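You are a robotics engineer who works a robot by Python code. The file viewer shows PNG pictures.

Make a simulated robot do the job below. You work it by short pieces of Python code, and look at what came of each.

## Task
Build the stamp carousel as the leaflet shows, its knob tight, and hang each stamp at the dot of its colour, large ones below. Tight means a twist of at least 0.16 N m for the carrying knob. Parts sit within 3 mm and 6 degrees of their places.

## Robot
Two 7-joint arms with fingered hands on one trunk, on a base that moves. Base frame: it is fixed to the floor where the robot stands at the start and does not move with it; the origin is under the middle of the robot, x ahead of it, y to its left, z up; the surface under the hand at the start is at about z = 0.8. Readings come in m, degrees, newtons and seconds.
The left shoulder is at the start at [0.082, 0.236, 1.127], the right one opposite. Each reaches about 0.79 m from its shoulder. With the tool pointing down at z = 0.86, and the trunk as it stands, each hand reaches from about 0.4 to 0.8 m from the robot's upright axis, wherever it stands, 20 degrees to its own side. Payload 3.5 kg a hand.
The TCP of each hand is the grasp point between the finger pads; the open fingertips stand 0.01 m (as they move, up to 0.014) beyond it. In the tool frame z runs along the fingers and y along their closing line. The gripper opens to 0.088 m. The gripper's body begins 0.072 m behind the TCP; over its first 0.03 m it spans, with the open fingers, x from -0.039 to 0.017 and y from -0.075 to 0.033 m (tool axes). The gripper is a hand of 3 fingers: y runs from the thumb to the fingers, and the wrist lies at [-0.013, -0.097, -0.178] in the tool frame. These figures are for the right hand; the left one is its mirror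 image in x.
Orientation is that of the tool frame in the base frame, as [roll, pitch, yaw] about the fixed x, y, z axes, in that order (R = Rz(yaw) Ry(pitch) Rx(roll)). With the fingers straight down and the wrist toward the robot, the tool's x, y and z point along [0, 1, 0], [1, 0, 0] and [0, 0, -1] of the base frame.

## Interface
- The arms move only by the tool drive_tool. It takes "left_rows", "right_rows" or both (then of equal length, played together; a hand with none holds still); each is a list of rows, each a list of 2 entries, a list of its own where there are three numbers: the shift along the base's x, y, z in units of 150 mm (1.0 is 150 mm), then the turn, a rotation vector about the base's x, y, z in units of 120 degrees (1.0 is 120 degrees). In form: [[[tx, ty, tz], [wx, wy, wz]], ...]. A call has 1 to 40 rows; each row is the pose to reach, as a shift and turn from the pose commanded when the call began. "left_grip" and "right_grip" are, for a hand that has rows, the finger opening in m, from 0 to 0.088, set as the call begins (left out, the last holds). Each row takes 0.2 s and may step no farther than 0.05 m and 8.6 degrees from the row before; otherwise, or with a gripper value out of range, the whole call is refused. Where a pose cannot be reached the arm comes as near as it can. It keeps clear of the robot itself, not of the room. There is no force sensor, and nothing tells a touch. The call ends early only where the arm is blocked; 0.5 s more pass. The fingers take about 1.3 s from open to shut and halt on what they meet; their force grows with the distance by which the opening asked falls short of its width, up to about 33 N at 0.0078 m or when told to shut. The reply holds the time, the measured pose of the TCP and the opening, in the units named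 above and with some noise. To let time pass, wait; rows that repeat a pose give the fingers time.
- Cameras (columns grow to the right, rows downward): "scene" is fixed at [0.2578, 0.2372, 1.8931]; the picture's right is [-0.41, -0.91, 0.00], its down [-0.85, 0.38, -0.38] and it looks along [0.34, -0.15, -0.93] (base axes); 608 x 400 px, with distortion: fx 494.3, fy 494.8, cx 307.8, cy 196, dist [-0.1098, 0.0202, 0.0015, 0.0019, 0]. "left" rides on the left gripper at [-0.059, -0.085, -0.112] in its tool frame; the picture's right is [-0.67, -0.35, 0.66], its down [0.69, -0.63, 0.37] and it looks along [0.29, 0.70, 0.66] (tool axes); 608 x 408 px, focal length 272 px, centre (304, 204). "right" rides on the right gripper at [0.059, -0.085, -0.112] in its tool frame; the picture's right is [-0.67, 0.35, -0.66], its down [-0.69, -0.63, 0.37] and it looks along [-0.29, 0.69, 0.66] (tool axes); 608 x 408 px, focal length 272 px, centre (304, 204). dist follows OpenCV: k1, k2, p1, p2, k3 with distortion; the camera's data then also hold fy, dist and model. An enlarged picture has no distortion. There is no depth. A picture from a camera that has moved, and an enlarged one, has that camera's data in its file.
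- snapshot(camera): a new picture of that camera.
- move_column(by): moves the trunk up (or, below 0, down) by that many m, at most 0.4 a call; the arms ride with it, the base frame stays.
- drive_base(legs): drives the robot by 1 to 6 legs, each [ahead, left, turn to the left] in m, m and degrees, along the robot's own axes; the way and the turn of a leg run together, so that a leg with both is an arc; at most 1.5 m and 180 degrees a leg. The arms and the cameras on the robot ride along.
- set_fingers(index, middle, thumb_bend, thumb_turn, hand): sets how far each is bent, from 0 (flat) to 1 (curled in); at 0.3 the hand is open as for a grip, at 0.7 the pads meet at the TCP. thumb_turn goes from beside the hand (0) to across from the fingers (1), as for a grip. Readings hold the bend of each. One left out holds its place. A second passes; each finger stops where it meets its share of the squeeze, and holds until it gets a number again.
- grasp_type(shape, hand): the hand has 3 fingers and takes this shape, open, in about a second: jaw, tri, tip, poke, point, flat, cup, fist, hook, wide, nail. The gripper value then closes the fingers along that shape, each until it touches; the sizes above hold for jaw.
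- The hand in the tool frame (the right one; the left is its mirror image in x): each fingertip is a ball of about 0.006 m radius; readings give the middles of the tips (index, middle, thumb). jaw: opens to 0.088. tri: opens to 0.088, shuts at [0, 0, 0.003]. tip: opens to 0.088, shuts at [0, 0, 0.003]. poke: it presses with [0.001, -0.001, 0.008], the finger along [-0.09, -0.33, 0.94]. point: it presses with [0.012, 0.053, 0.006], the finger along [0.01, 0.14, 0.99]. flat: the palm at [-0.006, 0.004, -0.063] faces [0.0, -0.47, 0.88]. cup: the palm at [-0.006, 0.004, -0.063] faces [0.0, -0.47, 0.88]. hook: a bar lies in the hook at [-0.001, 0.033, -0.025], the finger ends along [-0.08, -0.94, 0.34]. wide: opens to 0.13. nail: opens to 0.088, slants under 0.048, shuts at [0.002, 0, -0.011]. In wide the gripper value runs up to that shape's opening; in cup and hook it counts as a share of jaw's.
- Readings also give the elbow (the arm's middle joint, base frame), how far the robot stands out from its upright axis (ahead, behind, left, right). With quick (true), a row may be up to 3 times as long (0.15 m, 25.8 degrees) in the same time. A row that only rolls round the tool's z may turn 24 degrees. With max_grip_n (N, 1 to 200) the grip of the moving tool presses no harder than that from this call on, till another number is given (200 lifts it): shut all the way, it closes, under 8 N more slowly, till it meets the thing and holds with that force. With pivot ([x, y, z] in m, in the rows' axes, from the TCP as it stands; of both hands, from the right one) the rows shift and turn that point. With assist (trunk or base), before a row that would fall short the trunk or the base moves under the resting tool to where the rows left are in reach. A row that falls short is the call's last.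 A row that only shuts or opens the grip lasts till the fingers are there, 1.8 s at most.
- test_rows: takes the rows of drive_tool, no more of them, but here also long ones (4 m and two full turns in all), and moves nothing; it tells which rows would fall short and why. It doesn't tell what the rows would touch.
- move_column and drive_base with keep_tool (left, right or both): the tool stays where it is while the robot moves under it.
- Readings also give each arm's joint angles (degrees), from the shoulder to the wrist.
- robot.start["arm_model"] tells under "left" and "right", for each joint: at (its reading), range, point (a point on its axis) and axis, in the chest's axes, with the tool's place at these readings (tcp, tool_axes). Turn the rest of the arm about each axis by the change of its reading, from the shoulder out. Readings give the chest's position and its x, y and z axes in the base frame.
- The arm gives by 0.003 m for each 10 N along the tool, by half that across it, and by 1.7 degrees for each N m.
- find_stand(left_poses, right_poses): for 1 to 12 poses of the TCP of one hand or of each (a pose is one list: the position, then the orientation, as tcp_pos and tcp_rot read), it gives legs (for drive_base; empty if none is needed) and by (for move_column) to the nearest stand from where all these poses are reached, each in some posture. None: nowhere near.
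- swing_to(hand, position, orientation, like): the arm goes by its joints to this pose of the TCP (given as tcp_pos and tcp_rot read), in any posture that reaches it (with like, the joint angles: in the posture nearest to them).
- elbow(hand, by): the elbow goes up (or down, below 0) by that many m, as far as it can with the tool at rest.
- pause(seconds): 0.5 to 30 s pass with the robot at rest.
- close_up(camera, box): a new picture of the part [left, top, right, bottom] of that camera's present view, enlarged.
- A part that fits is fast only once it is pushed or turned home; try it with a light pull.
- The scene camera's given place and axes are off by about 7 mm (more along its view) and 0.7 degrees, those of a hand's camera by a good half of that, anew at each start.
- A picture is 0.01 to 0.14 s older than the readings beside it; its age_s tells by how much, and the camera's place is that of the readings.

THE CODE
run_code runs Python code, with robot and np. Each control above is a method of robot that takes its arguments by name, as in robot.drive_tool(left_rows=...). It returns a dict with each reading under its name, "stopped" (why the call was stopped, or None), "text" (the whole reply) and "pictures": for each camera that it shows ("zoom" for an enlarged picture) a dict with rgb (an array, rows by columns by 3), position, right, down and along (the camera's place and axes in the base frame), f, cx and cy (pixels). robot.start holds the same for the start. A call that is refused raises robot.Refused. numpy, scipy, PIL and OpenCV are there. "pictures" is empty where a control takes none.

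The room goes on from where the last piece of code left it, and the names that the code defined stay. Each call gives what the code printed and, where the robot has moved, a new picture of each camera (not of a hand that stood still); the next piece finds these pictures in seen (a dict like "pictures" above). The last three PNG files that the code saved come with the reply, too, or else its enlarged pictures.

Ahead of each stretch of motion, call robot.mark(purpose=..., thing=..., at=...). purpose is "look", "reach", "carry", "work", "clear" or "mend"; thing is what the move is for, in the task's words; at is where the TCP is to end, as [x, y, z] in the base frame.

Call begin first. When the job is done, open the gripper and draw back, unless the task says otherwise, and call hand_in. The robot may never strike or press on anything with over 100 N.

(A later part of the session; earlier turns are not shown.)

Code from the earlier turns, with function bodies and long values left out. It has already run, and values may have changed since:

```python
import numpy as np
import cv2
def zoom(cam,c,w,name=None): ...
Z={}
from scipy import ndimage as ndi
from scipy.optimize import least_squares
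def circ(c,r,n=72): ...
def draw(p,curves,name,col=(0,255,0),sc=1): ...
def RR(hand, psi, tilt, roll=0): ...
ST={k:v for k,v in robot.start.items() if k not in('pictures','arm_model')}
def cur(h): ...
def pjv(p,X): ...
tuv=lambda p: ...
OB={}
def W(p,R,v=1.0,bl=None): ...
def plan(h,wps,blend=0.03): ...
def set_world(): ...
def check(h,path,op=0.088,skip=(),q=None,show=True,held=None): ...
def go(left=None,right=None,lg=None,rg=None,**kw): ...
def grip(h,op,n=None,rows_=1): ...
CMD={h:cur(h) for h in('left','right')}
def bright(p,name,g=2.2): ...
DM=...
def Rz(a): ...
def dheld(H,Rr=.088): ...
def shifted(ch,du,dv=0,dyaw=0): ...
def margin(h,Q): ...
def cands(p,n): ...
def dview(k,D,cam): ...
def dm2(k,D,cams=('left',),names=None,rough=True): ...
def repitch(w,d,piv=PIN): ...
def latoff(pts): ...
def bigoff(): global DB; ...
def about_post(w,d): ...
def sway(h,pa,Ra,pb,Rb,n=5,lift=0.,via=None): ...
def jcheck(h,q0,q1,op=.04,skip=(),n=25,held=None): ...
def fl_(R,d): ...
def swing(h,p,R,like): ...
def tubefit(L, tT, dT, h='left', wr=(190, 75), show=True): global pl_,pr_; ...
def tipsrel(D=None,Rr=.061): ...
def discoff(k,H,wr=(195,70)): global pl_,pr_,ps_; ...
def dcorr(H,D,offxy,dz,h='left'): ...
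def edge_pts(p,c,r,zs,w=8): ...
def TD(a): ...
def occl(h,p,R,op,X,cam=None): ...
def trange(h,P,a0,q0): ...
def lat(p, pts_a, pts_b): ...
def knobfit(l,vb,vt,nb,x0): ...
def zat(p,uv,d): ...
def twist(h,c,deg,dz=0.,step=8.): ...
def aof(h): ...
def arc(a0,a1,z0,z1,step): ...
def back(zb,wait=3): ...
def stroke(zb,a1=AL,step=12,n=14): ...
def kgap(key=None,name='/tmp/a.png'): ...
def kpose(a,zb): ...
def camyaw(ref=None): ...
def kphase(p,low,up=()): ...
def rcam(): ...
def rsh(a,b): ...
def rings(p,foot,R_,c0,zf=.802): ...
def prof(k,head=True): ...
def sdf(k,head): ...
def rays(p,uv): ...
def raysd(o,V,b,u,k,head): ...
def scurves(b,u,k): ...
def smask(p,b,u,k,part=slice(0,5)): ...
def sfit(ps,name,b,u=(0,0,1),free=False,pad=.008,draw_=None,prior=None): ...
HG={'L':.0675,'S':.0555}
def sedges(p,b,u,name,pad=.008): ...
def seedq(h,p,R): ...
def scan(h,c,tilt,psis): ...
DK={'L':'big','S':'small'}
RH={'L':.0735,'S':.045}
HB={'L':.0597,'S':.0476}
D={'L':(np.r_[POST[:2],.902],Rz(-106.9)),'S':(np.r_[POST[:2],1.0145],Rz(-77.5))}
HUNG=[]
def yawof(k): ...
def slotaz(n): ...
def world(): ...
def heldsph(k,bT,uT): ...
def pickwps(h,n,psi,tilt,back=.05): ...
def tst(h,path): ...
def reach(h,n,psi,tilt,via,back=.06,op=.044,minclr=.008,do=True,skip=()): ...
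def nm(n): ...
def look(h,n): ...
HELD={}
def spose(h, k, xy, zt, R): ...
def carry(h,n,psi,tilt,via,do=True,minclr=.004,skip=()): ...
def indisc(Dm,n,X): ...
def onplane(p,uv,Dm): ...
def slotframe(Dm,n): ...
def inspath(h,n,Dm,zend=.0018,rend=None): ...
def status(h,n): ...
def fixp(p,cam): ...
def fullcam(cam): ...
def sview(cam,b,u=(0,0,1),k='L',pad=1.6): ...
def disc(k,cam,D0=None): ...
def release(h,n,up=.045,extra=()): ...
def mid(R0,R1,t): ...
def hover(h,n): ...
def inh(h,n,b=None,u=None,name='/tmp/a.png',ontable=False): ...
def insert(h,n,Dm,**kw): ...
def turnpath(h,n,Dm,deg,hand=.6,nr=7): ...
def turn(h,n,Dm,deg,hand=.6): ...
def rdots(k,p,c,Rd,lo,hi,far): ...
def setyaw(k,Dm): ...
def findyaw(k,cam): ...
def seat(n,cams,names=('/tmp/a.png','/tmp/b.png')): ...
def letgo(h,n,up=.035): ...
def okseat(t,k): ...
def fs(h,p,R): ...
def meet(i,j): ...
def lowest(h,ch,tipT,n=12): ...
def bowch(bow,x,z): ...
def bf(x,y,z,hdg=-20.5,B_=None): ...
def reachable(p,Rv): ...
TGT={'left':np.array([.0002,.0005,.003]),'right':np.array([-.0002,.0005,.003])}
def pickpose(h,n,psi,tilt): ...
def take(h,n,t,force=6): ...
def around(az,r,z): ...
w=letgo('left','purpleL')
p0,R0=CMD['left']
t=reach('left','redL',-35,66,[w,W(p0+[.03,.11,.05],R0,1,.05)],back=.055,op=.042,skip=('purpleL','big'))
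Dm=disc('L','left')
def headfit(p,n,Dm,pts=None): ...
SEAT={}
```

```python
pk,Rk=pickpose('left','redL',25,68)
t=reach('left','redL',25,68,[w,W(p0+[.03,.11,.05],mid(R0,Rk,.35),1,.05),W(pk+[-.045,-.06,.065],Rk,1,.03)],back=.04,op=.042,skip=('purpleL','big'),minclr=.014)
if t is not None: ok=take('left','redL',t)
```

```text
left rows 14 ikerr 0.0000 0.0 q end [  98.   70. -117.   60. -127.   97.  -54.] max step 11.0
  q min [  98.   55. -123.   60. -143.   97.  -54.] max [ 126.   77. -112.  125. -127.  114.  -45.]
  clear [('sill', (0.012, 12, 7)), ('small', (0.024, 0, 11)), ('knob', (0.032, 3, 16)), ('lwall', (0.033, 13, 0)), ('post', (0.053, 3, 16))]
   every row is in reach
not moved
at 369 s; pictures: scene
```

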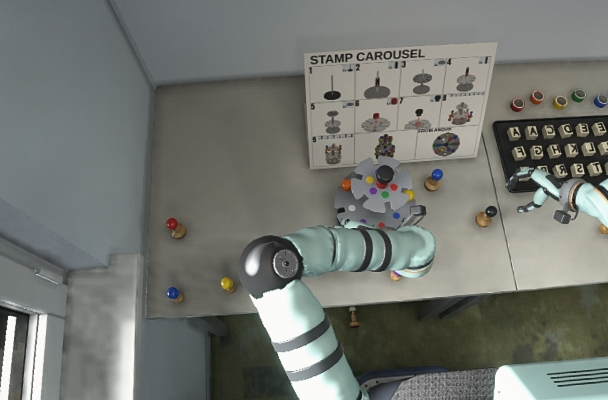

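```python
t=reach('left','redL',25,68,[w,W(p0+[.03,.11,.05],mid(R0,Rk,.35),1,.05),W(pk+[-.035,-.06,.065],Rk,1,.03)],back=.035,op=.042,skip=('purpleL','big'),minclr=.01)
if t is not None: ok=take('left','redL',t)
```

```text
left rows 14 ikerr 0.0000 0.0 q end [  98.   70. -117.   60. -127.   97.  -54.] max step 11.0
  q min [  98.   55. -122.   60. -143.   97.  -54.] max [ 126.   76. -112.  125. -127.  114.  -45.]
  clear [('sill', (0.012, 12, 7)), ('small', (0.024, 0, 11)), ('knob', (0.032, 3, 16)), ('lwall', (0.033, 13, 0)), ('post', (0.052, 3, 16))]
   every row is in reach
left t 372.9 at [0.6989 0.3792 0.8706] err mm [-0.3 -1.5 -0.8] deg [ 0.21 -0.01 -0.12] open 0.0427 q [98.2, 70.9, -116.2, 62.4, -128.8, 98.7, -53.6]
redL foot [0.6976 0.3815 0.8   ] up [0. 0. 1.] n 166 inl 0.79
head in tool [1.  2.6 1.9]
left t 373.6 at [0.6975 0.3815 0.8726] err mm [-0.  -0.1 -0.3] deg [ 0.21 -0.01 -0.12] open 0.036 q [98.7, 71.7, -116.4, 63.4, -129.0, 98.9, -53.5]
redL foot [0.6985 0.3822 0.8   ] up [0. 0. 1.] n 165 inl 0.76
head in tool [0.5 0.2 4.2]
left t 374.2 at [0.6984 0.381  0.8716] err mm [ 0.6 -0.6  0.2] deg [ 0.34  0.16 -0.15] open 0.0352 q [98.4, 71.5, -116.3, 63.1, -128.9, 98.8, -53.5]
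redL foot [0.6988 0.3819 0.8   ] up [0. 0. 1.] n 165 inl 0.76
head in tool [0.5 0.6 3.1]
left t 375.7 at [0.6983 0.3811 0.8718] err mm [ 0.5 -0.5  0.4] deg [ 0.25 -0.1  -0.12] open 0.0199 q [98.5, 71.5, -116.3, 63.1, -128.9, 98.8, -53.5]
[[-0.0049, 0.0167, 0.0035], [0.0102, 0.0145, 0.0032], [0.0006, -0.0168, 0.0018]] [0.61, 0.62, 0.61, 1.0]
  head in tool mm [0.5 0.4 2.8] lean 0.9 foot [0.6997 0.3813 0.8016] inl 0.69 161
  grip ok
at 376 s; pictures: scene, left, a.png, c.png
```

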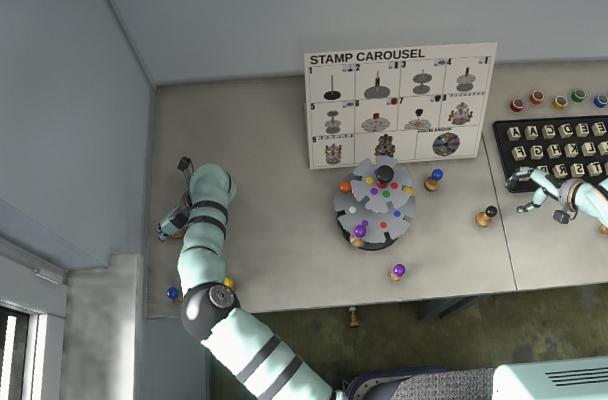

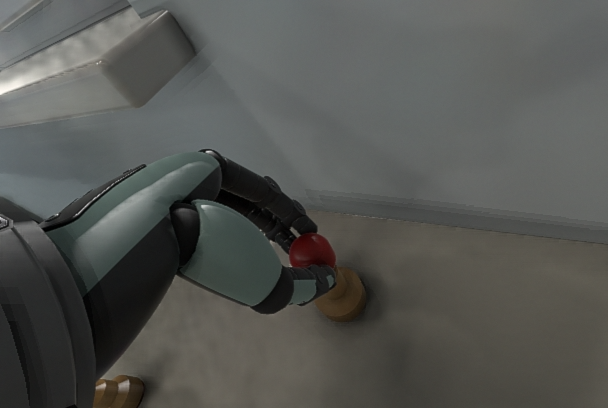

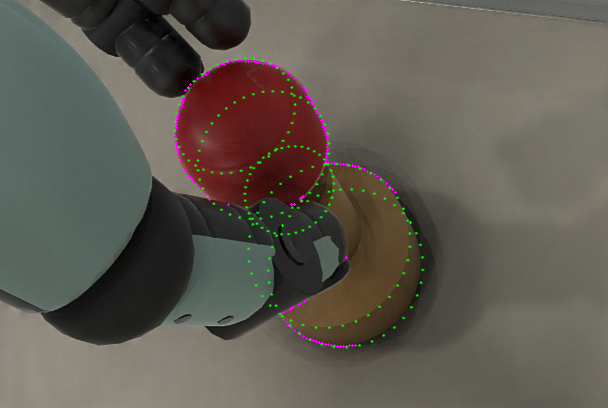

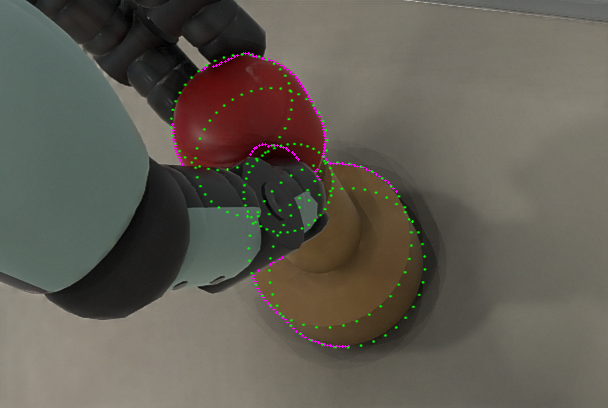

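```python
def take(h,n,t,force=6):
    for i in range(2):
        d=np.array(t)-TGT[h]; d=d-np.array([.059*(1 if h=='left' else -1),.085,.115])*np.clip(d[1],-.001,.001)/.085*.5
        if abs(d[0])<(.0009,.0012)[i] and abs(d[1])<.0022 and abs(d[2])<(.0015,.002)[i]: break
        p0,R0=CMD[h]; go(**{h:[(p0+R0@d*.85,R0)],h[0]+'g':.034},max_grip_n=force); t=look(h,n)
    grip(h,0.0,force); b=OB.pop(n); set_world(); b,u=inh(h,n,b,np.array([0,0,1.]),name='/tmp/c.png')
    c=HELD[h][0]+HELD[h][1]*HG[n[-1]]; s=1 if h=='left' else -1
    ok=-.0018<c[0]*s<.0022 and ST[h+'_opening']>.017; print('  grip ok' if ok else '  GRIP DOUBTFUL'); return ok
p0,R0=CMD['left']; print(slotaz('redL'))
if carry('left','redL',-14,63,lambda ph,Rh,e:[W(p0+[-.003,-.012,.03],R0,.6,.015),W(p0+[-.07,-.10,.05],mid(R0,Rh,.25),1,.05),W(around(128,.15,.925),mid(R0,Rh,.8),1,.04),W(ph+e*.01+[0.006,.035,.004],Rh,.9,.03)]):
    Dm,t=hover('left','redL')
```

```text
167.66307990543498
left rows 14 ikerr 0.0000 0.0 q end [ 122.   37. -107.  114. -129.  122.  -23.] max step 13.0
  q min [  99.   37. -120.   62. -139.  100.  -55.] max [ 122.   77. -107.  126. -129.  124.  -21.]
  clear [('big', (0.008, 13, 28)), ('purpleS', (0.013, 13, 26)), ('sill', (0.016, 0, 9)), ('purpleL_f', (0.028, 11, 26)), ('base', (0.028, 13, 26))]
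left rows 1 ikerr 0.0000 0.0 q end [ 122.   37. -109.  108. -129.  119.  -27.] max step 0
  q min [ 122.   37. -109.  108. -129.  119.  -27.] max [ 122.   37. -109.  108. -129.  119.  -27.]
  clear [('purpleL', (0.01, 0, 0)), ('small', (0.027, 0, 11)), ('purpleL_f', (0.046, 0, 1)), ('sl1', (0.054, 0, 0)), ('post', (0.061, 0, 0))]
   every row is in reach
left t 379.7 at [ 0.4414 -0.0243  0.9161] err mm [ 0.6  0.2 -0.7] deg [ 0.03 -0.01  0.21] open 0.0175 q [120.1, 37.4, -104.8, 114.4, -132.2, 125.3, -24.2]
['purple', 'red', 'blue', 'yellow', 'green', 'white'] res 0.72 centre [ 0.5441 -0.045   0.9013] yaw 82.5 normal [ 0.0008 -0.0011  1.    ] tilt 0.08
  head in tool mm [1.1 0.4 4.5] lean 1.2 foot [ 0.4436 -0.0238  0.8441] inl 0.76 209
  head underside in slot frame mm [103.6  -7.7   2.3]
at 380 s; pictures: scene, left, a.png
```

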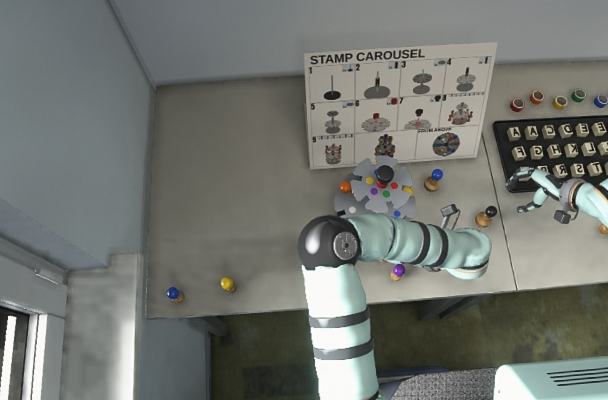

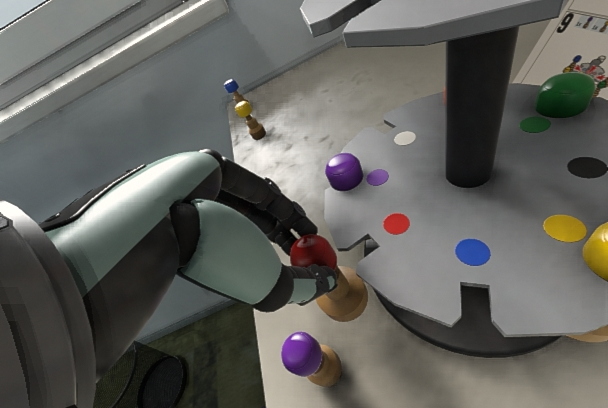

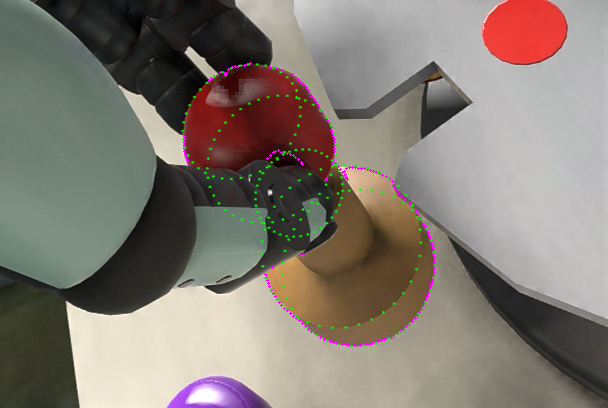

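```python
setyaw('L',Dm); y0=yawof('L'); Dm=disc('L','left'); setyaw('L',Dm)
if abs(yawof('L')-y0)<.5:
    Dm,t=insert('left','redL',Dm,zend=.0025)
```

```text
['purple', 'red', 'blue', 'yellow', 'green', 'white'] res 0.72 centre [ 0.5441 -0.0451  0.9013] yaw 82.5 normal [ 0.0005 -0.0003  1.    ] tilt 0.04
left rows 4 ikerr 0.0000 0.0 q end [ 121.   37. -108.  107. -129.  120.  -28.] max step 3.0
  q min [ 120.   37. -108.  107. -131.  120.  -28.] max [ 121.   37. -105.  113. -129.  124.  -25.]
  clear [('purpleL', (0.009, 3, 0)), ('small', (0.027, 3, 11)), ('purpleL_f', (0.045, 3, 1)), ('purpleS', (0.051, 0, 2)), ('sl1', (0.054, 3, 0))]
left t 380.9 at [ 0.4698 -0.036   0.9171] err mm [-0.1 -0.   0.1] deg [-0.03  0.18  0.19] open 0.0175 q [120.1, 37.3, -105.8, 107.8, -131.3, 122.7, -29.8]
['red', 'blue', 'green', 'white', 'black'] res 0.3 centre [ 0.5444 -0.0456  0.9013] yaw 82.5 normal [ 0.0042 -0.0018  1.    ] tilt 0.26
  head underside in slot frame mm [74.6 -0.2  3.1]
at 381 s; pictures: scene, left, a.png
```

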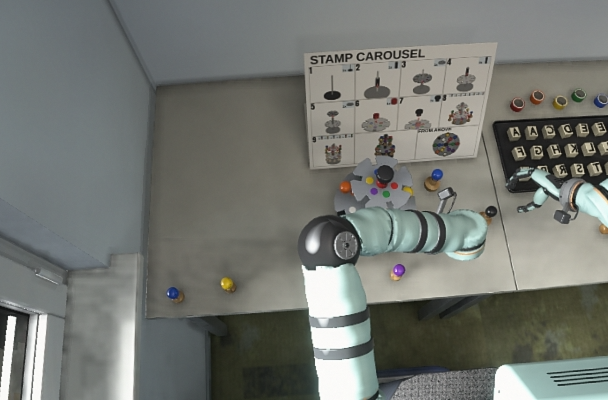

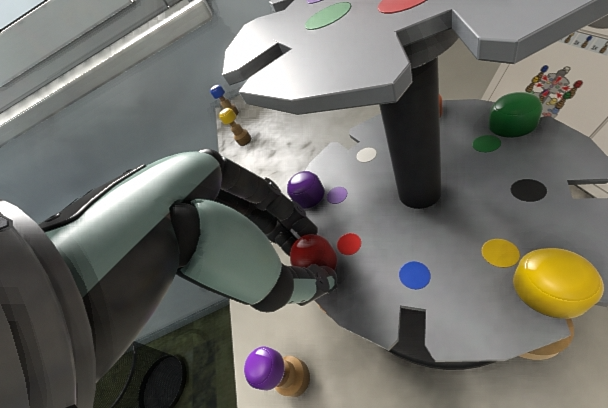

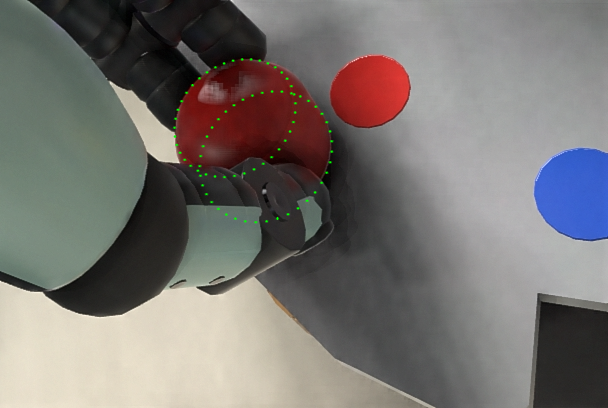

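```python
def turnpath(h,n,Dm,deg,hand=.6,nr=7):
    k=n[-1]; x,R=cur(h); p0,R0=CMD[h]; pT=HELD[h][0]+HELD[h][1]*HB[k]; c=np.r_[(Dm[0]+p0-x)[:2],0]; s0=p0+R0@pT-c
    t_=indisc(Dm,n,x+R@pT); fix=slotframe(Dm,n)@[RH[k]-.0002-t_[0],0,np.clip(.0025-t_[2],-.001,.002)]
    s=np.r_[.35,.75,np.ones(nr-4),.75,.35]; s=np.cumsum(s)/s.sum(); out=[]
    for t,th in list(zip(s,s))+[(1-.7/abs(deg),1)]:
        R1=Rz(deg*hand*th)@R0; out.append((c+Rz(deg*t)@(s0+fix*min(1,th*3))-R1@pT,R1))
    return out
def letgo(h,n,up=.035,dz=.0005):
    p0,R0=CMD[h]; robot.mark(purpose='clear',thing=nm(n),at=list(map(float,p0-R0[:,2]*up)))
    go(**{h:[(p0,R0),(p0+[0,0,dz],R0)],h[0]+'g':.039})
    if n not in HUNG: HUNG.append(n)
    world(); return W(p0-R0[:,2]*up,R0,.6,.02)
Dm,t=turn('left','redL',Dm,-36,hand=.7); D['S']=(D['S'][0],Rz(-30.5)@D['S'][1])
if okseat(t,'L'):
    w=letgo('left','redL'); seat('redL',['left'],['/tmp/b.png'])
```

```text
left rows 7 ikerr 0.0000 0.0 q end [ 123.   51. -114.  124. -141.  104.  -36.] max step 4.0
  q min [ 120.   38. -114.  109. -142.  104.  -37.] max [ 123.   51. -107.  124. -132.  121.  -30.]
  clear [('small', (0.026, 6, 11)), ('sl1', (0.054, 0, 0)), ('post', (0.061, 0, 0)), ('purpleS', (0.066, 2, 2)), ('sl2', (0.067, 1, 0))]
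   every row is in reach
left t 382.6 at [0.4912 0.0048 0.918 ] err mm [1.1 0.5 1.6] deg [-0.07  0.02 -0.21] open 0.0177 q [121.5, 53.0, -110.4, 125.3, -144.2, 109.2, -40.0]
['purple', 'red', 'blue', 'green', 'black'] res 0.07 centre [ 0.5455 -0.0462  0.9023] yaw 46.4 normal [0.003  0.0018 1.    ] tilt 0.20
  head underside in slot frame mm [73.9  0.1  3.2]
left t 384.2 at [0.4912 0.0036 0.915 ] err mm [ 1.1 -0.7 -1.9] deg [-0.07  0.02 -0.11] open 0.0373 q [121.5, 52.8, -110.3, 125.2, -144.1, 109.3, -39.9]
['purple', 'red', 'blue', 'green', 'black'] res 0.1 centre [ 0.5454 -0.0467  0.8999] yaw 46.3 normal [0.0031 0.0025 1.    ] tilt 0.23
  redL head at r 73.8 side -0.1 mm n 122 inl 0.43
at 384 s; pictures: scene, left, a.png, b.png
```

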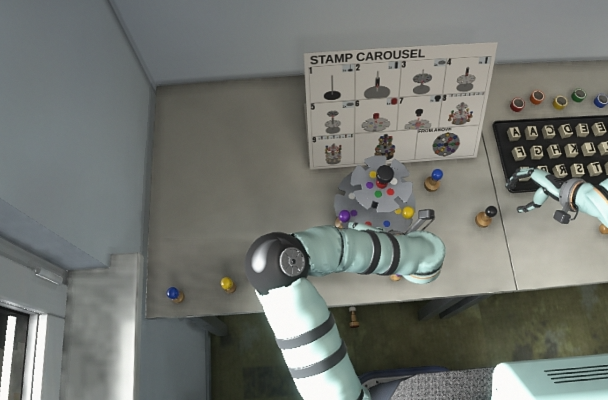

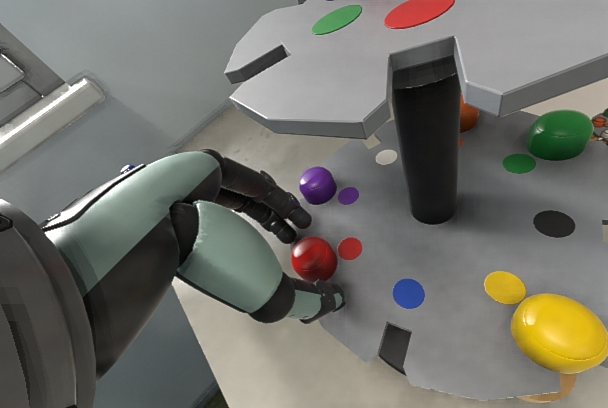

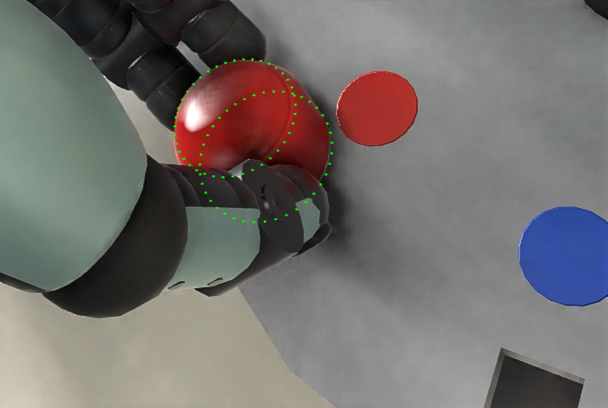

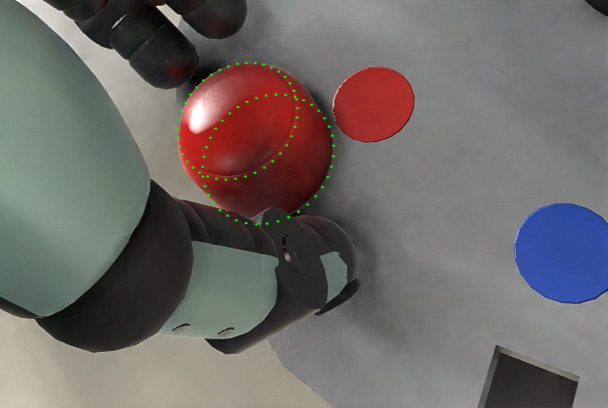

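```python
p0,R0=CMD['left']; Rw_=RR('left',-70,55); pe=np.array([.49,.19,.985])
pL=plan('left',[w,W(p0+[-.015,.09,.06],mid(R0,Rw_,.4),1,.04),W(pe,Rw_,1)]); b1=check('left',pL,.04,skip=('redL','big'))[2]
pb,Rb=pickpose('right','blackL',80,66); pR=plan('right',[W(pb,Rb,.5)]); b2=check('right',pR,.042,skip=('blackL',))[2]
if b1[0][1][0]>.006 and b2[0][1][0]>.01 and tst('left',pL):
    robot.mark(purpose='reach',thing='large black stamp',at=list(map(float,pb)))
    go(left=pL,right=pR,max_grip_n=6); t=look('right','blackL')
```

```text
left rows 8 ikerr 0.0188 2.0 q end [ 163.  141. -146.  143. -149.   80. -108.] max step 33.0
  q min [ 122.   54. -146.  125. -150.   74. -108.] max [ 163.  141. -110.  143. -141.  109.  -34.]
  clear [('purpleL', (0.016, 0, 0)), ('small', (0.027, 0, 9)), ('sill', (0.042, 7, 18)), ('purpleL_f', (0.056, 0, 1)), ('sl1', (0.06, 0, 0))]
right rows 5 ikerr 0.0000 0.0 q end [  74.   70.  -69.  114. -133.   49. -122.] max step 4.0
  q min [  74.   70.  -69.  114. -133.   49. -132.] max [  79.   76.  -65.  115. -120.   52. -122.]
  clear [('table', (0.058, 4, 1)), ('tray', (0.071, 4, 4)), ('blueL', (0.105, 4, 0)), ('blueL_f', (0.111, 4, 0)), ('leaflet', (0.14, 4, 1))]
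   left hand would fall short: row 4, 5, 6, 7, 8 (row 4: joint 4 at its end (1 is at the shoulder); short by 0.008 m and 1.0 degrees; another posture of the arm reaches the last pose; with assist the robot looks for a place from which the rows are in reach)
at 384 s; pictures: scene
```

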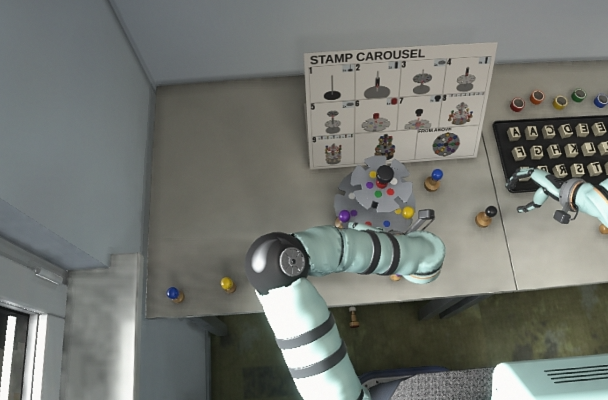

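```python
Rw_=RR('left',-65,62); pe=np.array([.61,.18,.95])
pL=plan('left',[w,W(p0+[.02,.10,.05],mid(R0,Rw_,.4),1,.04),W(pe,Rw_,1)]); b1=check('left',pL,.04,skip=('redL','big'))[2]
if b1[0][1][0]>.006 and tst('left',pL):
    robot.mark(purpose='reach',thing='large black stamp',at=list(map(float,pb)))
    go(left=pL,right=pR,max_grip_n=6); t=look('right','blackL')
```

```text
left rows 8 ikerr 0.0000 0.0 q end [ 116.  101. -116.  121. -143.   55.  -76.] max step 15.0
  q min [ 116.   54. -118.  121. -152.   55.  -76.] max [ 128.  101. -110.  137. -142.  109.  -41.]
  clear [('purpleL', (0.016, 0, 0)), ('small', (0.027, 0, 9)), ('purpleL_f', (0.057, 0, 1)), ('sl1', (0.06, 0, 0)), ('post', (0.067, 0, 0))]
   every row is in reach
left t 386.9 at [0.6089 0.1797 0.9479] err mm [-1.1 -0.3 -2.1] deg [-0.27 -0.13  0.  ] open 0.0372 q [117.3, 101.1, -117.0, 121.8, -144.1, 55.8, -75.3]
right t 386.9 at [ 0.4269 -0.2891  0.8715] err mm [-1.   0.9  0.2] deg [ 0.08 -0.11  0.06] open 0.0417 q [72.5, 70.3, -67.1, 115.3, -133.3, 49.7, -122.8]
blackL foot [ 0.4289 -0.2892  0.8   ] up [0. 0. 1.] n 168 inl 0.42
head in tool [-1.   1.9  2.9]
at 387 s; pictures: scene, right, left, a.png
```

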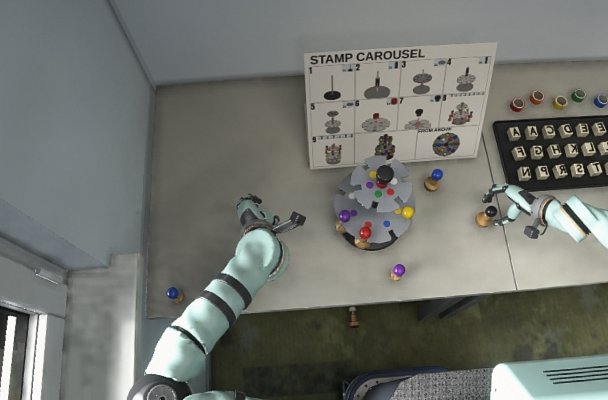

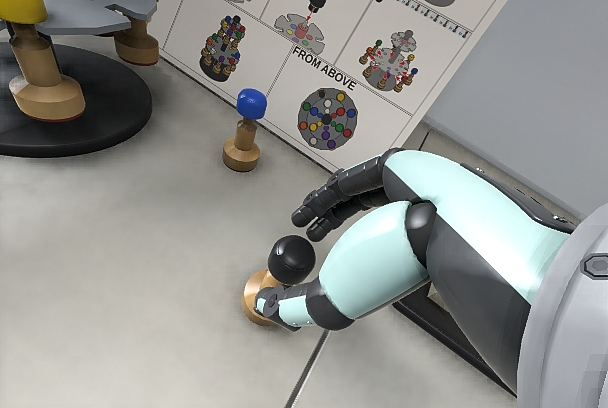

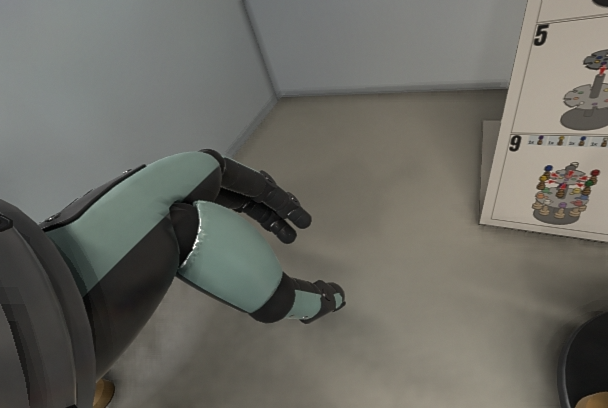

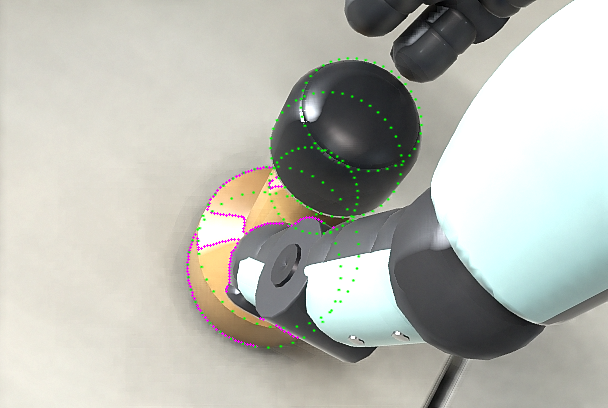

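```python
Dm=findyaw('L','scene'); print(slotaz('blackL'))
ok=take('right','blackL',t)
p0,R0=CMD['right']
if ok and carry('right','blackL',88,63,lambda ph,Rh,e:[W(p0+[0,0,.03],R0,.6,.015),W(p0+[.04,.05,.05],mid(R0,Rh,.4),1,.04),W(ph+e*.015+[-.025,0,.003],Rh,.9,.025)]):
    Dm,t=hover('right','blackL')
```

```text
score 1.9 yaw 46
too few dots ['blue', 'yellow']
271.0
right t 388.6 at [ 0.427  -0.2891  0.8715] err mm [-0.9  0.9  0.2] deg [ 0.08 -0.11  0.06] open 0.0171 q [72.5, 70.3, -67.1, 115.3, -133.3, 49.7, -122.8]
[[0.0045, 0.0139, 0.0044], [-0.0101, 0.0147, 0.0046], [0.0003, -0.0172, 0.0028]] [0.62, 0.62, 0.61, 1.0]
  head in tool mm [-1.6  0.3  3.8] lean 0.7 foot [ 0.4281 -0.2892  0.7999] inl 0.54 145
  grip ok
right rows 8 ikerr 0.0000 0.0 q end [  93.   40.  -74.   86. -123.   55. -133.] max step 7.0
  q min [  74.   40.  -74.   86. -132.   50. -133.] max [  93.   71.  -67.  115. -123.   57. -123.]
  clear [('big', (0.008, 7, 28)), ('base', (0.028, 7, 26)), ('blueL', (0.031, 5, 26)), ('yellowL_f', (0.036, 6, 26)), ('greenL_f', (0.037, 7, 26))]
right rows 1 ikerr 0.0000 0.0 q end [  94.   37.  -75.   86. -126.   55. -128.] max step 0
  q min [  94.   37.  -75.   86. -126.   55. -128.] max [  94.   37.  -75.   86. -126.   55. -128.]
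  clear [('greenL', (0.01, 0, 0)), ('yellowL', (0.011, 0, 2)), ('small', (0.03, 0, 11)), ('greenL_f', (0.046, 0, 1)), ('yellowL_f', (0.05, 0, 2))]
   every row is in reach
right t 391.2 at [ 0.5451 -0.1529  0.9176] err mm [-1.5  0.  -0.6] deg [-0.07 -0.23  0.08] open 0.0173 q [90.4, 40.7, -70.3, 87.9, -125.7, 57.2, -133.5]
['blue', 'green', 'orange', 'black'] res 0.02 centre [ 0.5453 -0.046   0.9006] yaw 46.5 normal [0.0005 0.0017 1.    ] tilt 0.10
  head in tool mm [-1.8  0.3  3.7] lean 3.6 foot [ 0.5453 -0.1489  0.8462] inl 0.79 127
  head underside in slot frame mm [106.5  -2.8   5. ]
at 391 s; pictures: scene, right, c.png, a.png
```

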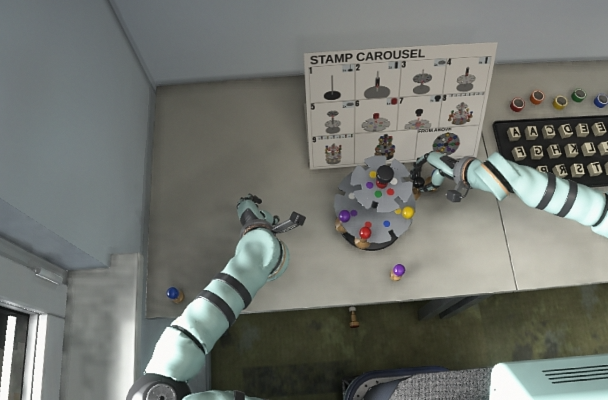

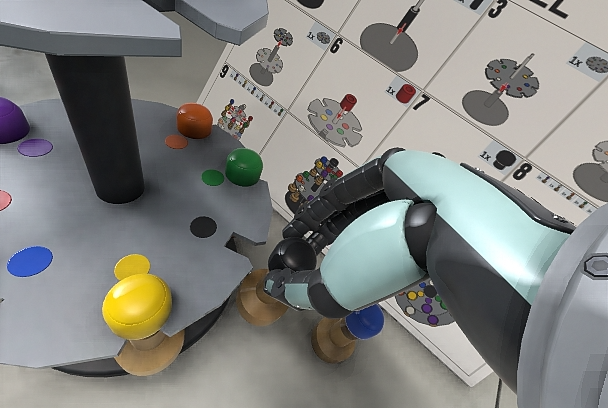

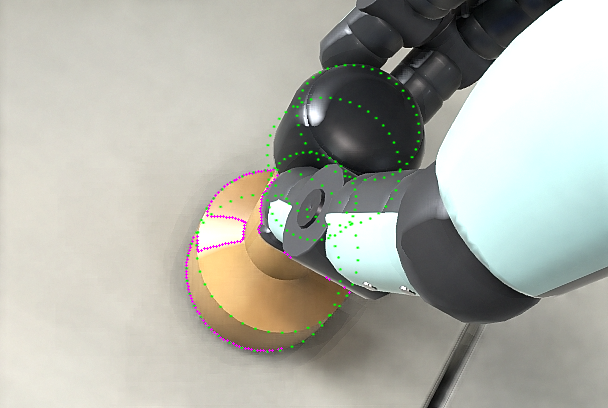

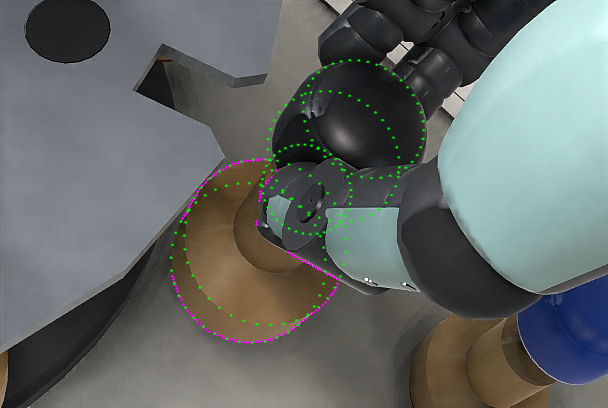

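```python
setyaw('L',Dm)
Dm,t=insert('right','blackL',Dm,zend=.0025,rend=.0732)
if okseat(t,'L'):
    w=letgo('right','blackL'); Dm=disc('L','right'); setyaw('L',Dm); Z['blk']=sview('right',OB['blackL'],k='L',pad=1.4); Dblk=Dm
    q=dict(Z['blk']); q['rgb']=(255*np.clip(q['rgb']/255*1.8,0,1)).astype(np.uint8); F=slotframe(Dm,'blackL'); draw(q,scurves(Dm[0]+F@[.0738,0,-HB['L']],F[:,2],'L')[3:],'/tmp/b.png')
    p0,R0=CMD['right']; pk,Rk=pickpose('right','blueL',70,66)
    t=reach('right','blueL',70,66,[w,W(p0+[0,-.075,.035],mid(R0,Rk,.5),.8,.025)],back=.04,op=.042,skip=('blackL','big'))
```

```text
right rows 4 ikerr 0.0000 0.0 q end [  96.   35.  -76.   85. -128.   59. -129.] max step 2.0
  q min [  92.   35.  -76.   85. -128.   58. -134.] max [  96.   39.  -72.   86. -125.   59. -129.]
  clear [('greenL', (0.008, 3, 0)), ('yellowL', (0.012, 3, 2)), ('small', (0.023, 3, 11)), ('greenL_f', (0.044, 3, 1)), ('yellowL_f', (0.047, 3, 2))]
right t 392.5 at [ 0.5489 -0.1179  0.9151] err mm [ 0.4  0.9 -0.5] deg [-0.21 -0.16 -0.05] open 0.0176 q [94.4, 35.4, -73.6, 86.4, -130.8, 60.9, -129.2]
['purple', 'red', 'blue', 'green', 'orange', 'black'] res 0.14 centre [ 0.5467 -0.0452  0.9003] yaw 46.8 normal [ 0.0007 -0.0061  1.    ] tilt 0.35
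  head underside in slot frame mm [73.2  0.1  3.4]
right t 394.4 at [ 0.5487 -0.118   0.9148] err mm [ 0.2  0.8 -1.3] deg [-0.3   0.03  0.02] open 0.0397 q [94.3, 35.5, -73.6, 86.5, -130.8, 60.8, -129.2]
['purple', 'red', 'blue', 'green', 'orange', 'black'] res 0.18 centre [ 0.5466 -0.0453  0.9002] yaw 46.7 normal [ 0.003  -0.0014  1.    ] tilt 0.19
right rows 8 ikerr 0.0000 0.0 q end [  89.   44.  -78.   87. -139.   55. -111.] max step 7.0
  q min [  89.   36.  -78.   85. -139.   55. -132.] max [  97.   48.  -74.   90. -126.   61. -111.]
  clear [('greenL', (0.011, 0, 0)), ('yellowL', (0.014, 0, 2)), ('small', (0.024, 0, 11)), ('greenL_f', (0.052, 0, 1)), ('leaflet', (0.053, 7, 1))]
   every row is in reach
right t 396.3 at [ 0.5585 -0.2218  0.8698] err mm [-0.2  0.4 -1.5] deg [0.28 0.19 0.12] open 0.041 q [85.6, 44.2, -73.5, 88.4, -141.1, 57.5, -113.2]
blueL foot [ 0.5608 -0.2214  0.8   ] up [0. 0. 1.] n 247 inl 0.57
head in tool [0.5 2.1 1.6]
at 396 s; pictures: scene, right, b.png, a.png
```

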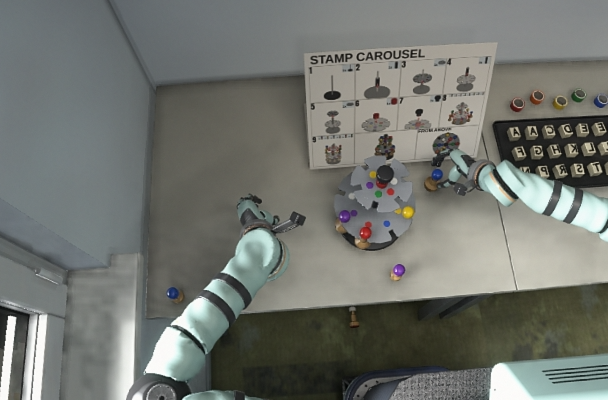

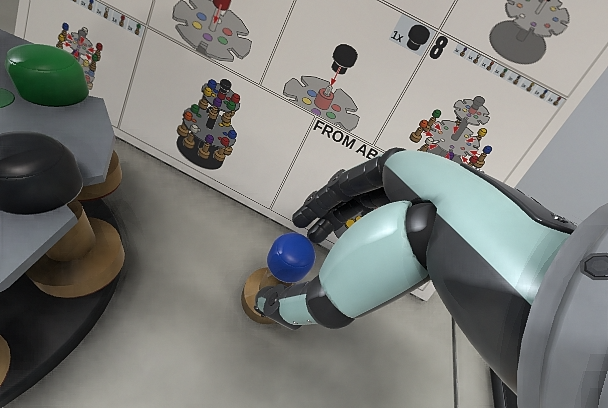

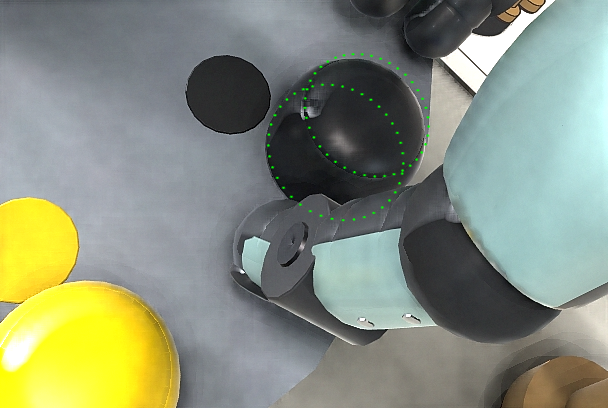

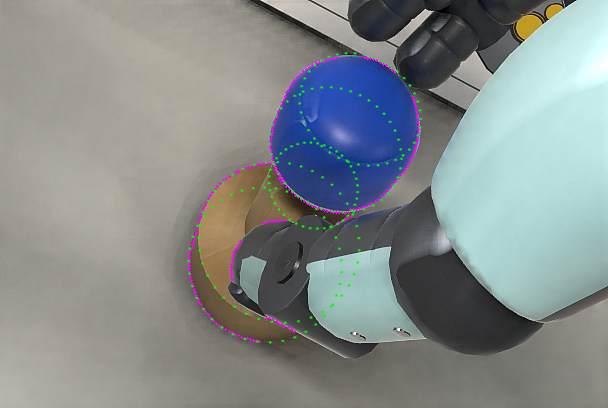

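```python
ok=take('right','blueL',t)
p0,R0=CMD['right']; print(slotaz('blueL'))
if ok and carry('right','blueL',7,63,lambda ph,Rh,e:[W(p0+[0,0,.03],R0,.6,.015),W(around(245,.15,.925),mid(R0,Rh,.35),1,.04),W(around(205,.12,.922),mid(R0,Rh,.85),.9,.025)]):
    Dm,t=hover('right','blueL')
```

```text
right t 397.0 at [ 0.5583 -0.2229  0.8711] err mm [-1.3 -0.5 -2.2] deg [0.25 0.1  0.08] open 0.0368 q [85.8, 44.2, -73.5, 88.2, -140.8, 57.5, -113.5]
blueL foot [ 0.5595 -0.2219  0.8   ] up [0. 0. 1.] n 232 inl 0.56
head in tool [0.1 0.8 2.9]
right t 398.3 at [ 0.5584 -0.223   0.8713] err mm [-1.2 -0.6 -2. ] deg [0.25 0.1  0.08] open 0.0194 q [85.9, 44.2, -73.5, 88.2, -140.8, 57.5, -113.5]
[[0.0052, 0.0156, 0.0046], [-0.009, 0.0141, 0.0027], [0.0001, -0.0184, 0.0035]] [0.61, 0.61, 0.6, 1.0]
  head in tool mm [-0.3  0.4  4.6] lean 0.6 foot [ 0.5599 -0.2221  0.7995] inl 0.67 213
  grip ok
181.67958972258288
right rows 12 ikerr 0.0000 0.0 q end [ 120.   10.  -93.   92. -148.  124.  -47.] max step 13.0
  q min [  87.   10.  -93.   87. -161.   58. -114.] max [ 120.   47.  -74.  112. -139.  125.  -47.]
  clear [('big', (0.008, 11, 28)), ('purpleS', (0.01, 11, 26)), ('yellowL_f', (0.011, 7, 26)), ('yellowL', (0.017, 7, 26)), ('purpleS_f', (0.027, 11, 26))]
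right rows 1 ikerr 0.0000 0.0 q end [ 120.    8.  -94.   84. -146.  120.  -50.] max step 0
  q min [ 120.    8.  -94.   84. -146.  120.  -50.] max [ 120.    8.  -94.   84. -146.  120.  -50.]
  clear [('yellowL', (0.01, 0, 0)), ('redL', (0.015, 0, 2)), ('small', (0.031, 0, 9)), ('yellowL_f', (0.046, 0, 1)), ('redL_f', (0.051, 0, 2))]
   every row is in reach
right t 401.3 at [ 0.4351 -0.0493  0.9196] err mm [-2.3  0.4  1.2] deg [-0.05  0.29  0.25] open 0.0195 q [123.7, 10.2, -96.1, 93.5, -140.2, 118.4, -42.1]
['purple', 'blue', 'yellow', 'orange', 'black'] res 0.19 centre [ 0.5441 -0.0476  0.9018] yaw 46.8 normal [-0.0011 -0.0004  1.    ] tilt 0.07
  head in tool mm [-0.7  0.5  4.4] lean 2.5 foot [ 0.4392 -0.049   0.8479] inl 0.68 221
  head underside in slot frame mm [107.5  -1.3   5.8]
at 401 s; pictures: scene, right, c.png, a.png
```

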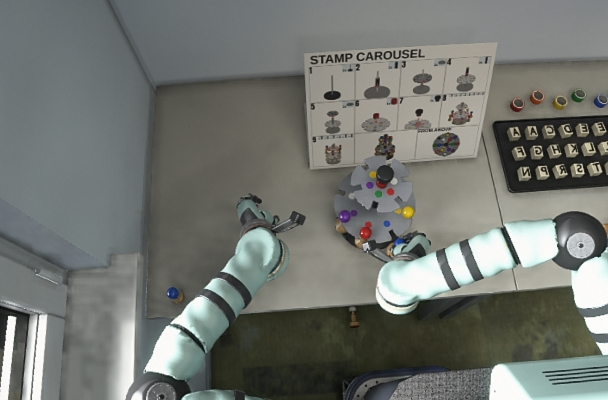

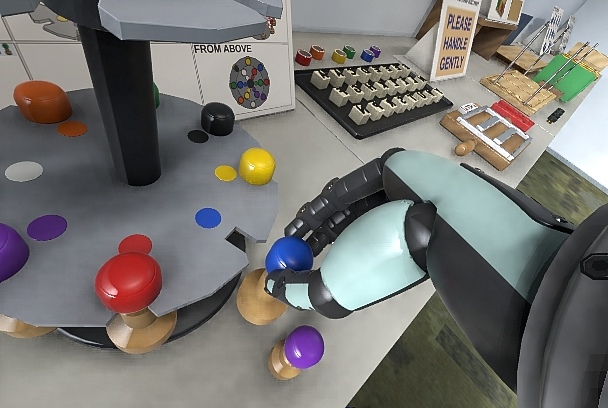

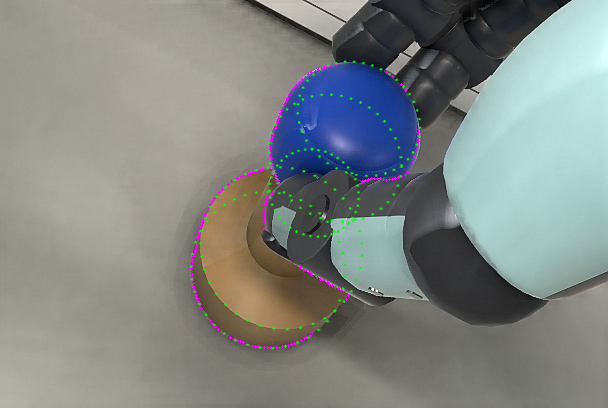

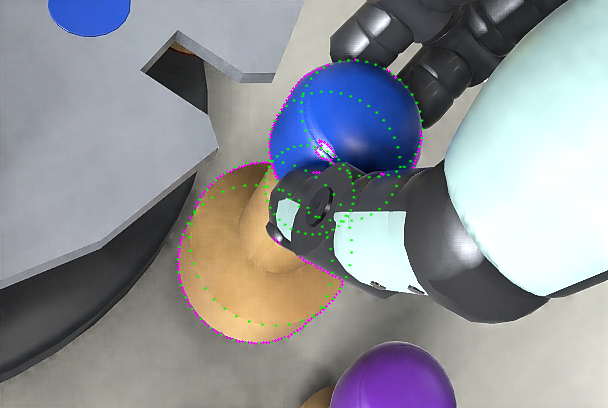

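```python
Z['r_nb']=zoom('right',(505,100),210); bright(Z['r_nb'],'/tmp/c.png',1.1)
setyaw('L',Dm)
Dm,t=insert('right','blueL',Dm,zend=.0025,rend=.0732)
if okseat(t,'L'):
    Dm,t=turn('right','blueL',Dm,96,hand=.87); D['S']=(D['S'][0],Rz(95.3)@D['S'][1])
    if okseat(t,'L'):
        w=letgo('right','blueL'); seat('blueL',['right'],['/tmp/b.png'])
```

```text
right rows 4 ikerr 0.0000 0.0 q end [ 124.    7.  -99.   82. -134.  112.  -48.] max step 4.0
  q min [ 124.    7.  -99.   82. -138.  112.  -48.] max [ 124.   10.  -97.   91. -134.  117.  -44.]
  clear [('yellowL', (0.008, 3, 0)), ('redL', (0.014, 3, 2)), ('small', (0.026, 3, 11)), ('yellowL_f', (0.042, 3, 1)), ('redL_f', (0.048, 3, 2))]
right t 402.6 at [ 0.4709 -0.0501  0.9155] err mm [-1.3 -0.2  0.3] deg [-0.06  0.09 -0.23] open 0.0193 q [122.7, 7.5, -97.4, 82.6, -137.9, 115.5, -49.1]
['purple', 'blue', 'yellow', 'orange', 'black'] res 0.11 centre [ 0.5453 -0.0485  0.9014] yaw 47.0 normal [-0.0047 -0.0022  1.    ] tilt 0.30
  head underside in slot frame mm [73.3 -0.6  2.3]
right rows 16 ikerr 0.0000 0.0 q end [ 109.   36.  -97.   82. -105.   38. -125.] max step 12.0
  q min [ 109.    9. -101.   82. -143.   38. -125.] max [ 123.   38.  -97.  102. -105.  113.  -50.]
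  clear [('small', (0.026, 0, 11)), ('sl1', (0.052, 0, 0)), ('post', (0.059, 0, 0)), ('sl2', (0.064, 0, 0)), ('knob', (0.064, 14, 16))]
   every row is in reach
right t 406.3 at [ 0.554  -0.1229  0.9153] err mm [-0.9 -0.7 -0.1] deg [ 0.11 -0.23  0.17] open 0.0193 q [106.2, 37.3, -91.8, 83.7, -110.8, 42.1, -125.5]
['purple', 'blue', 'yellow', 'orange', 'white', 'black'] res 0.6 centre [ 0.545  -0.0468  0.9008] yaw 142.5 normal [ 0.0016 -0.0016  1.    ] tilt 0.13
  head underside in slot frame mm [75.6 -0.4  2.5]
at 406 s; pictures: scene, right, c.png, a.png
```

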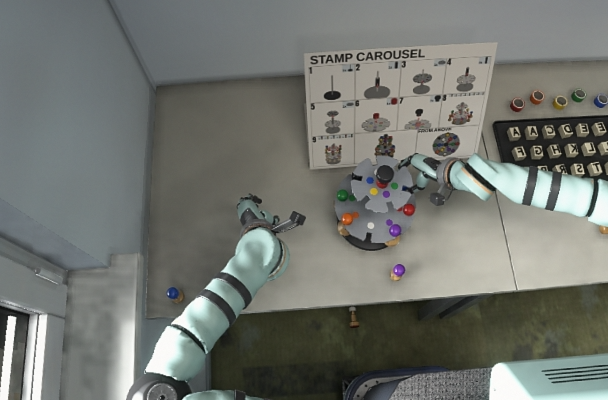

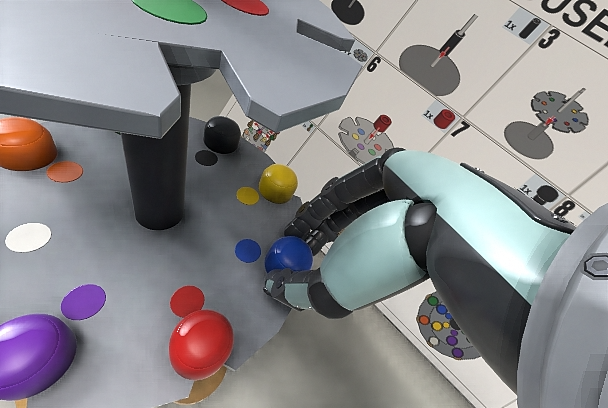

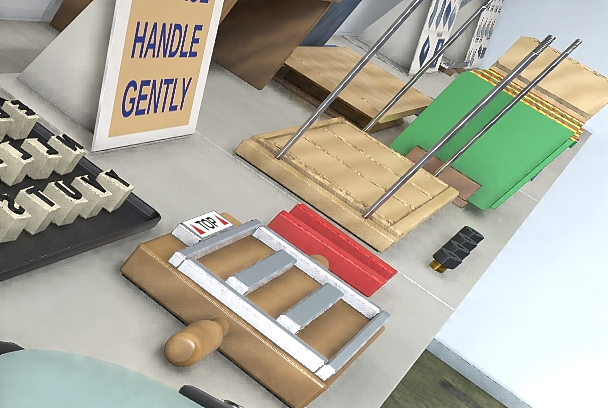

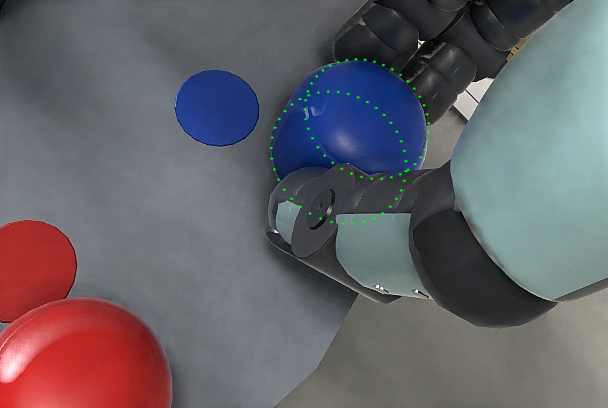

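```python
def nudge(h,n,Dm,t,r=None):
    p0,R0=CMD[h]; F=slotframe(Dm,n); go(**{h:plan(h,[W(p0+F@[(RH[n[-1]]-.0003 if r is None else r)-t[0],-t[1]*.5,0],R0,.1)])}); return status(h,n)
Dm,t=nudge('right','blueL',Dm,t)
if okseat(t,'L'):
    w=letgo('right','blueL'); seat('blueL',['right'],['/tmp/b.png'])
    p0,R0=CMD['right']; Rw=RR('right',80,55); pw=np.array([.46,-.25,.99])
    path=plan('right',[w,W(p0+[-.02,-.07,.06],mid(R0,Rw,.4),1,.04),W(pw,Rw,1)]); b=check('right',path,.04,skip=('blueL','big'))[2]
    if b[0][1][0]>.005 and tst('right',path): go(right=path)
print(ST['left_elbow'],tuv(ST['left_elbow']),ST['right_elbow'],tuv(ST['right_elbow']),ST['stands out'],ST['trunk travel left (down, up)'])
```

```text
right t 407.0 at [ 0.5549 -0.1209  0.9152] err mm [ 0.1 -1.1 -0.2] deg [ 0.01 -0.23  0.07] open 0.0196 q [106.3, 36.9, -91.8, 83.5, -111.0, 42.2, -125.2]
['purple', 'blue', 'yellow', 'orange', 'white', 'black'] res 0.54 centre [ 0.5455 -0.0471  0.9008] yaw 142.7 normal [ 0.0036 -0.0004  1.    ] tilt 0.20
  head underside in slot frame mm [73.4  0.   2.3]
right t 408.9 at [ 0.5547 -0.1207  0.9154] err mm [-0.1 -0.9 -0.5] deg [ 0.01 -0.23  0.07] open 0.0406 q [106.3, 36.9, -91.8, 83.6, -111.1, 42.2, -125.1]
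['purple', 'blue', 'yellow', 'orange', 'white', 'black'] res 0.46 centre [ 0.5451 -0.0471  0.9008] yaw 144.3 normal [ 0.0034 -0.0033  1.    ] tilt 0.27
  blueL head at r 73.3 side -0.8 mm n 134 inl 0.62
right rows 7 ikerr 0.0000 0.0 q end [ 102.   72.  -86.  111. -106.   37. -118.] max step 9.0
  q min [ 102.   37.  -92.   83. -109.   37. -130.] max [ 108.   72.  -86.  111. -104.   44. -118.]
  clear [('redL', (0.014, 0, 2)), ('yellowL', (0.015, 0, 0)), ('small', (0.028, 0, 10)), ('yellowL_f', (0.054, 0, 1)), ('redL_f', (0.056, 0, 2))]
   every row is in reach
right t 411.3 at [ 0.4604 -0.2507  0.9881] err mm [ 0.4 -0.7 -1.9] deg [-0.21 -0.05  0.14] open 0.0393 q [101.3, 72.5, -84.7, 111.8, -106.4, 38.1, -118.4]
[0.3105, 0.4384, 1.2] [0.1418 0.5182 1.2   ] [0.1035, -0.4987, 1.1709] [ 0.2678 -0.4332  1.1709] [0.608, 0.259, 0.586, 0.513] [-0.176, 0.279]
at 411 s; pictures: scene, right, a.png, b.png
```

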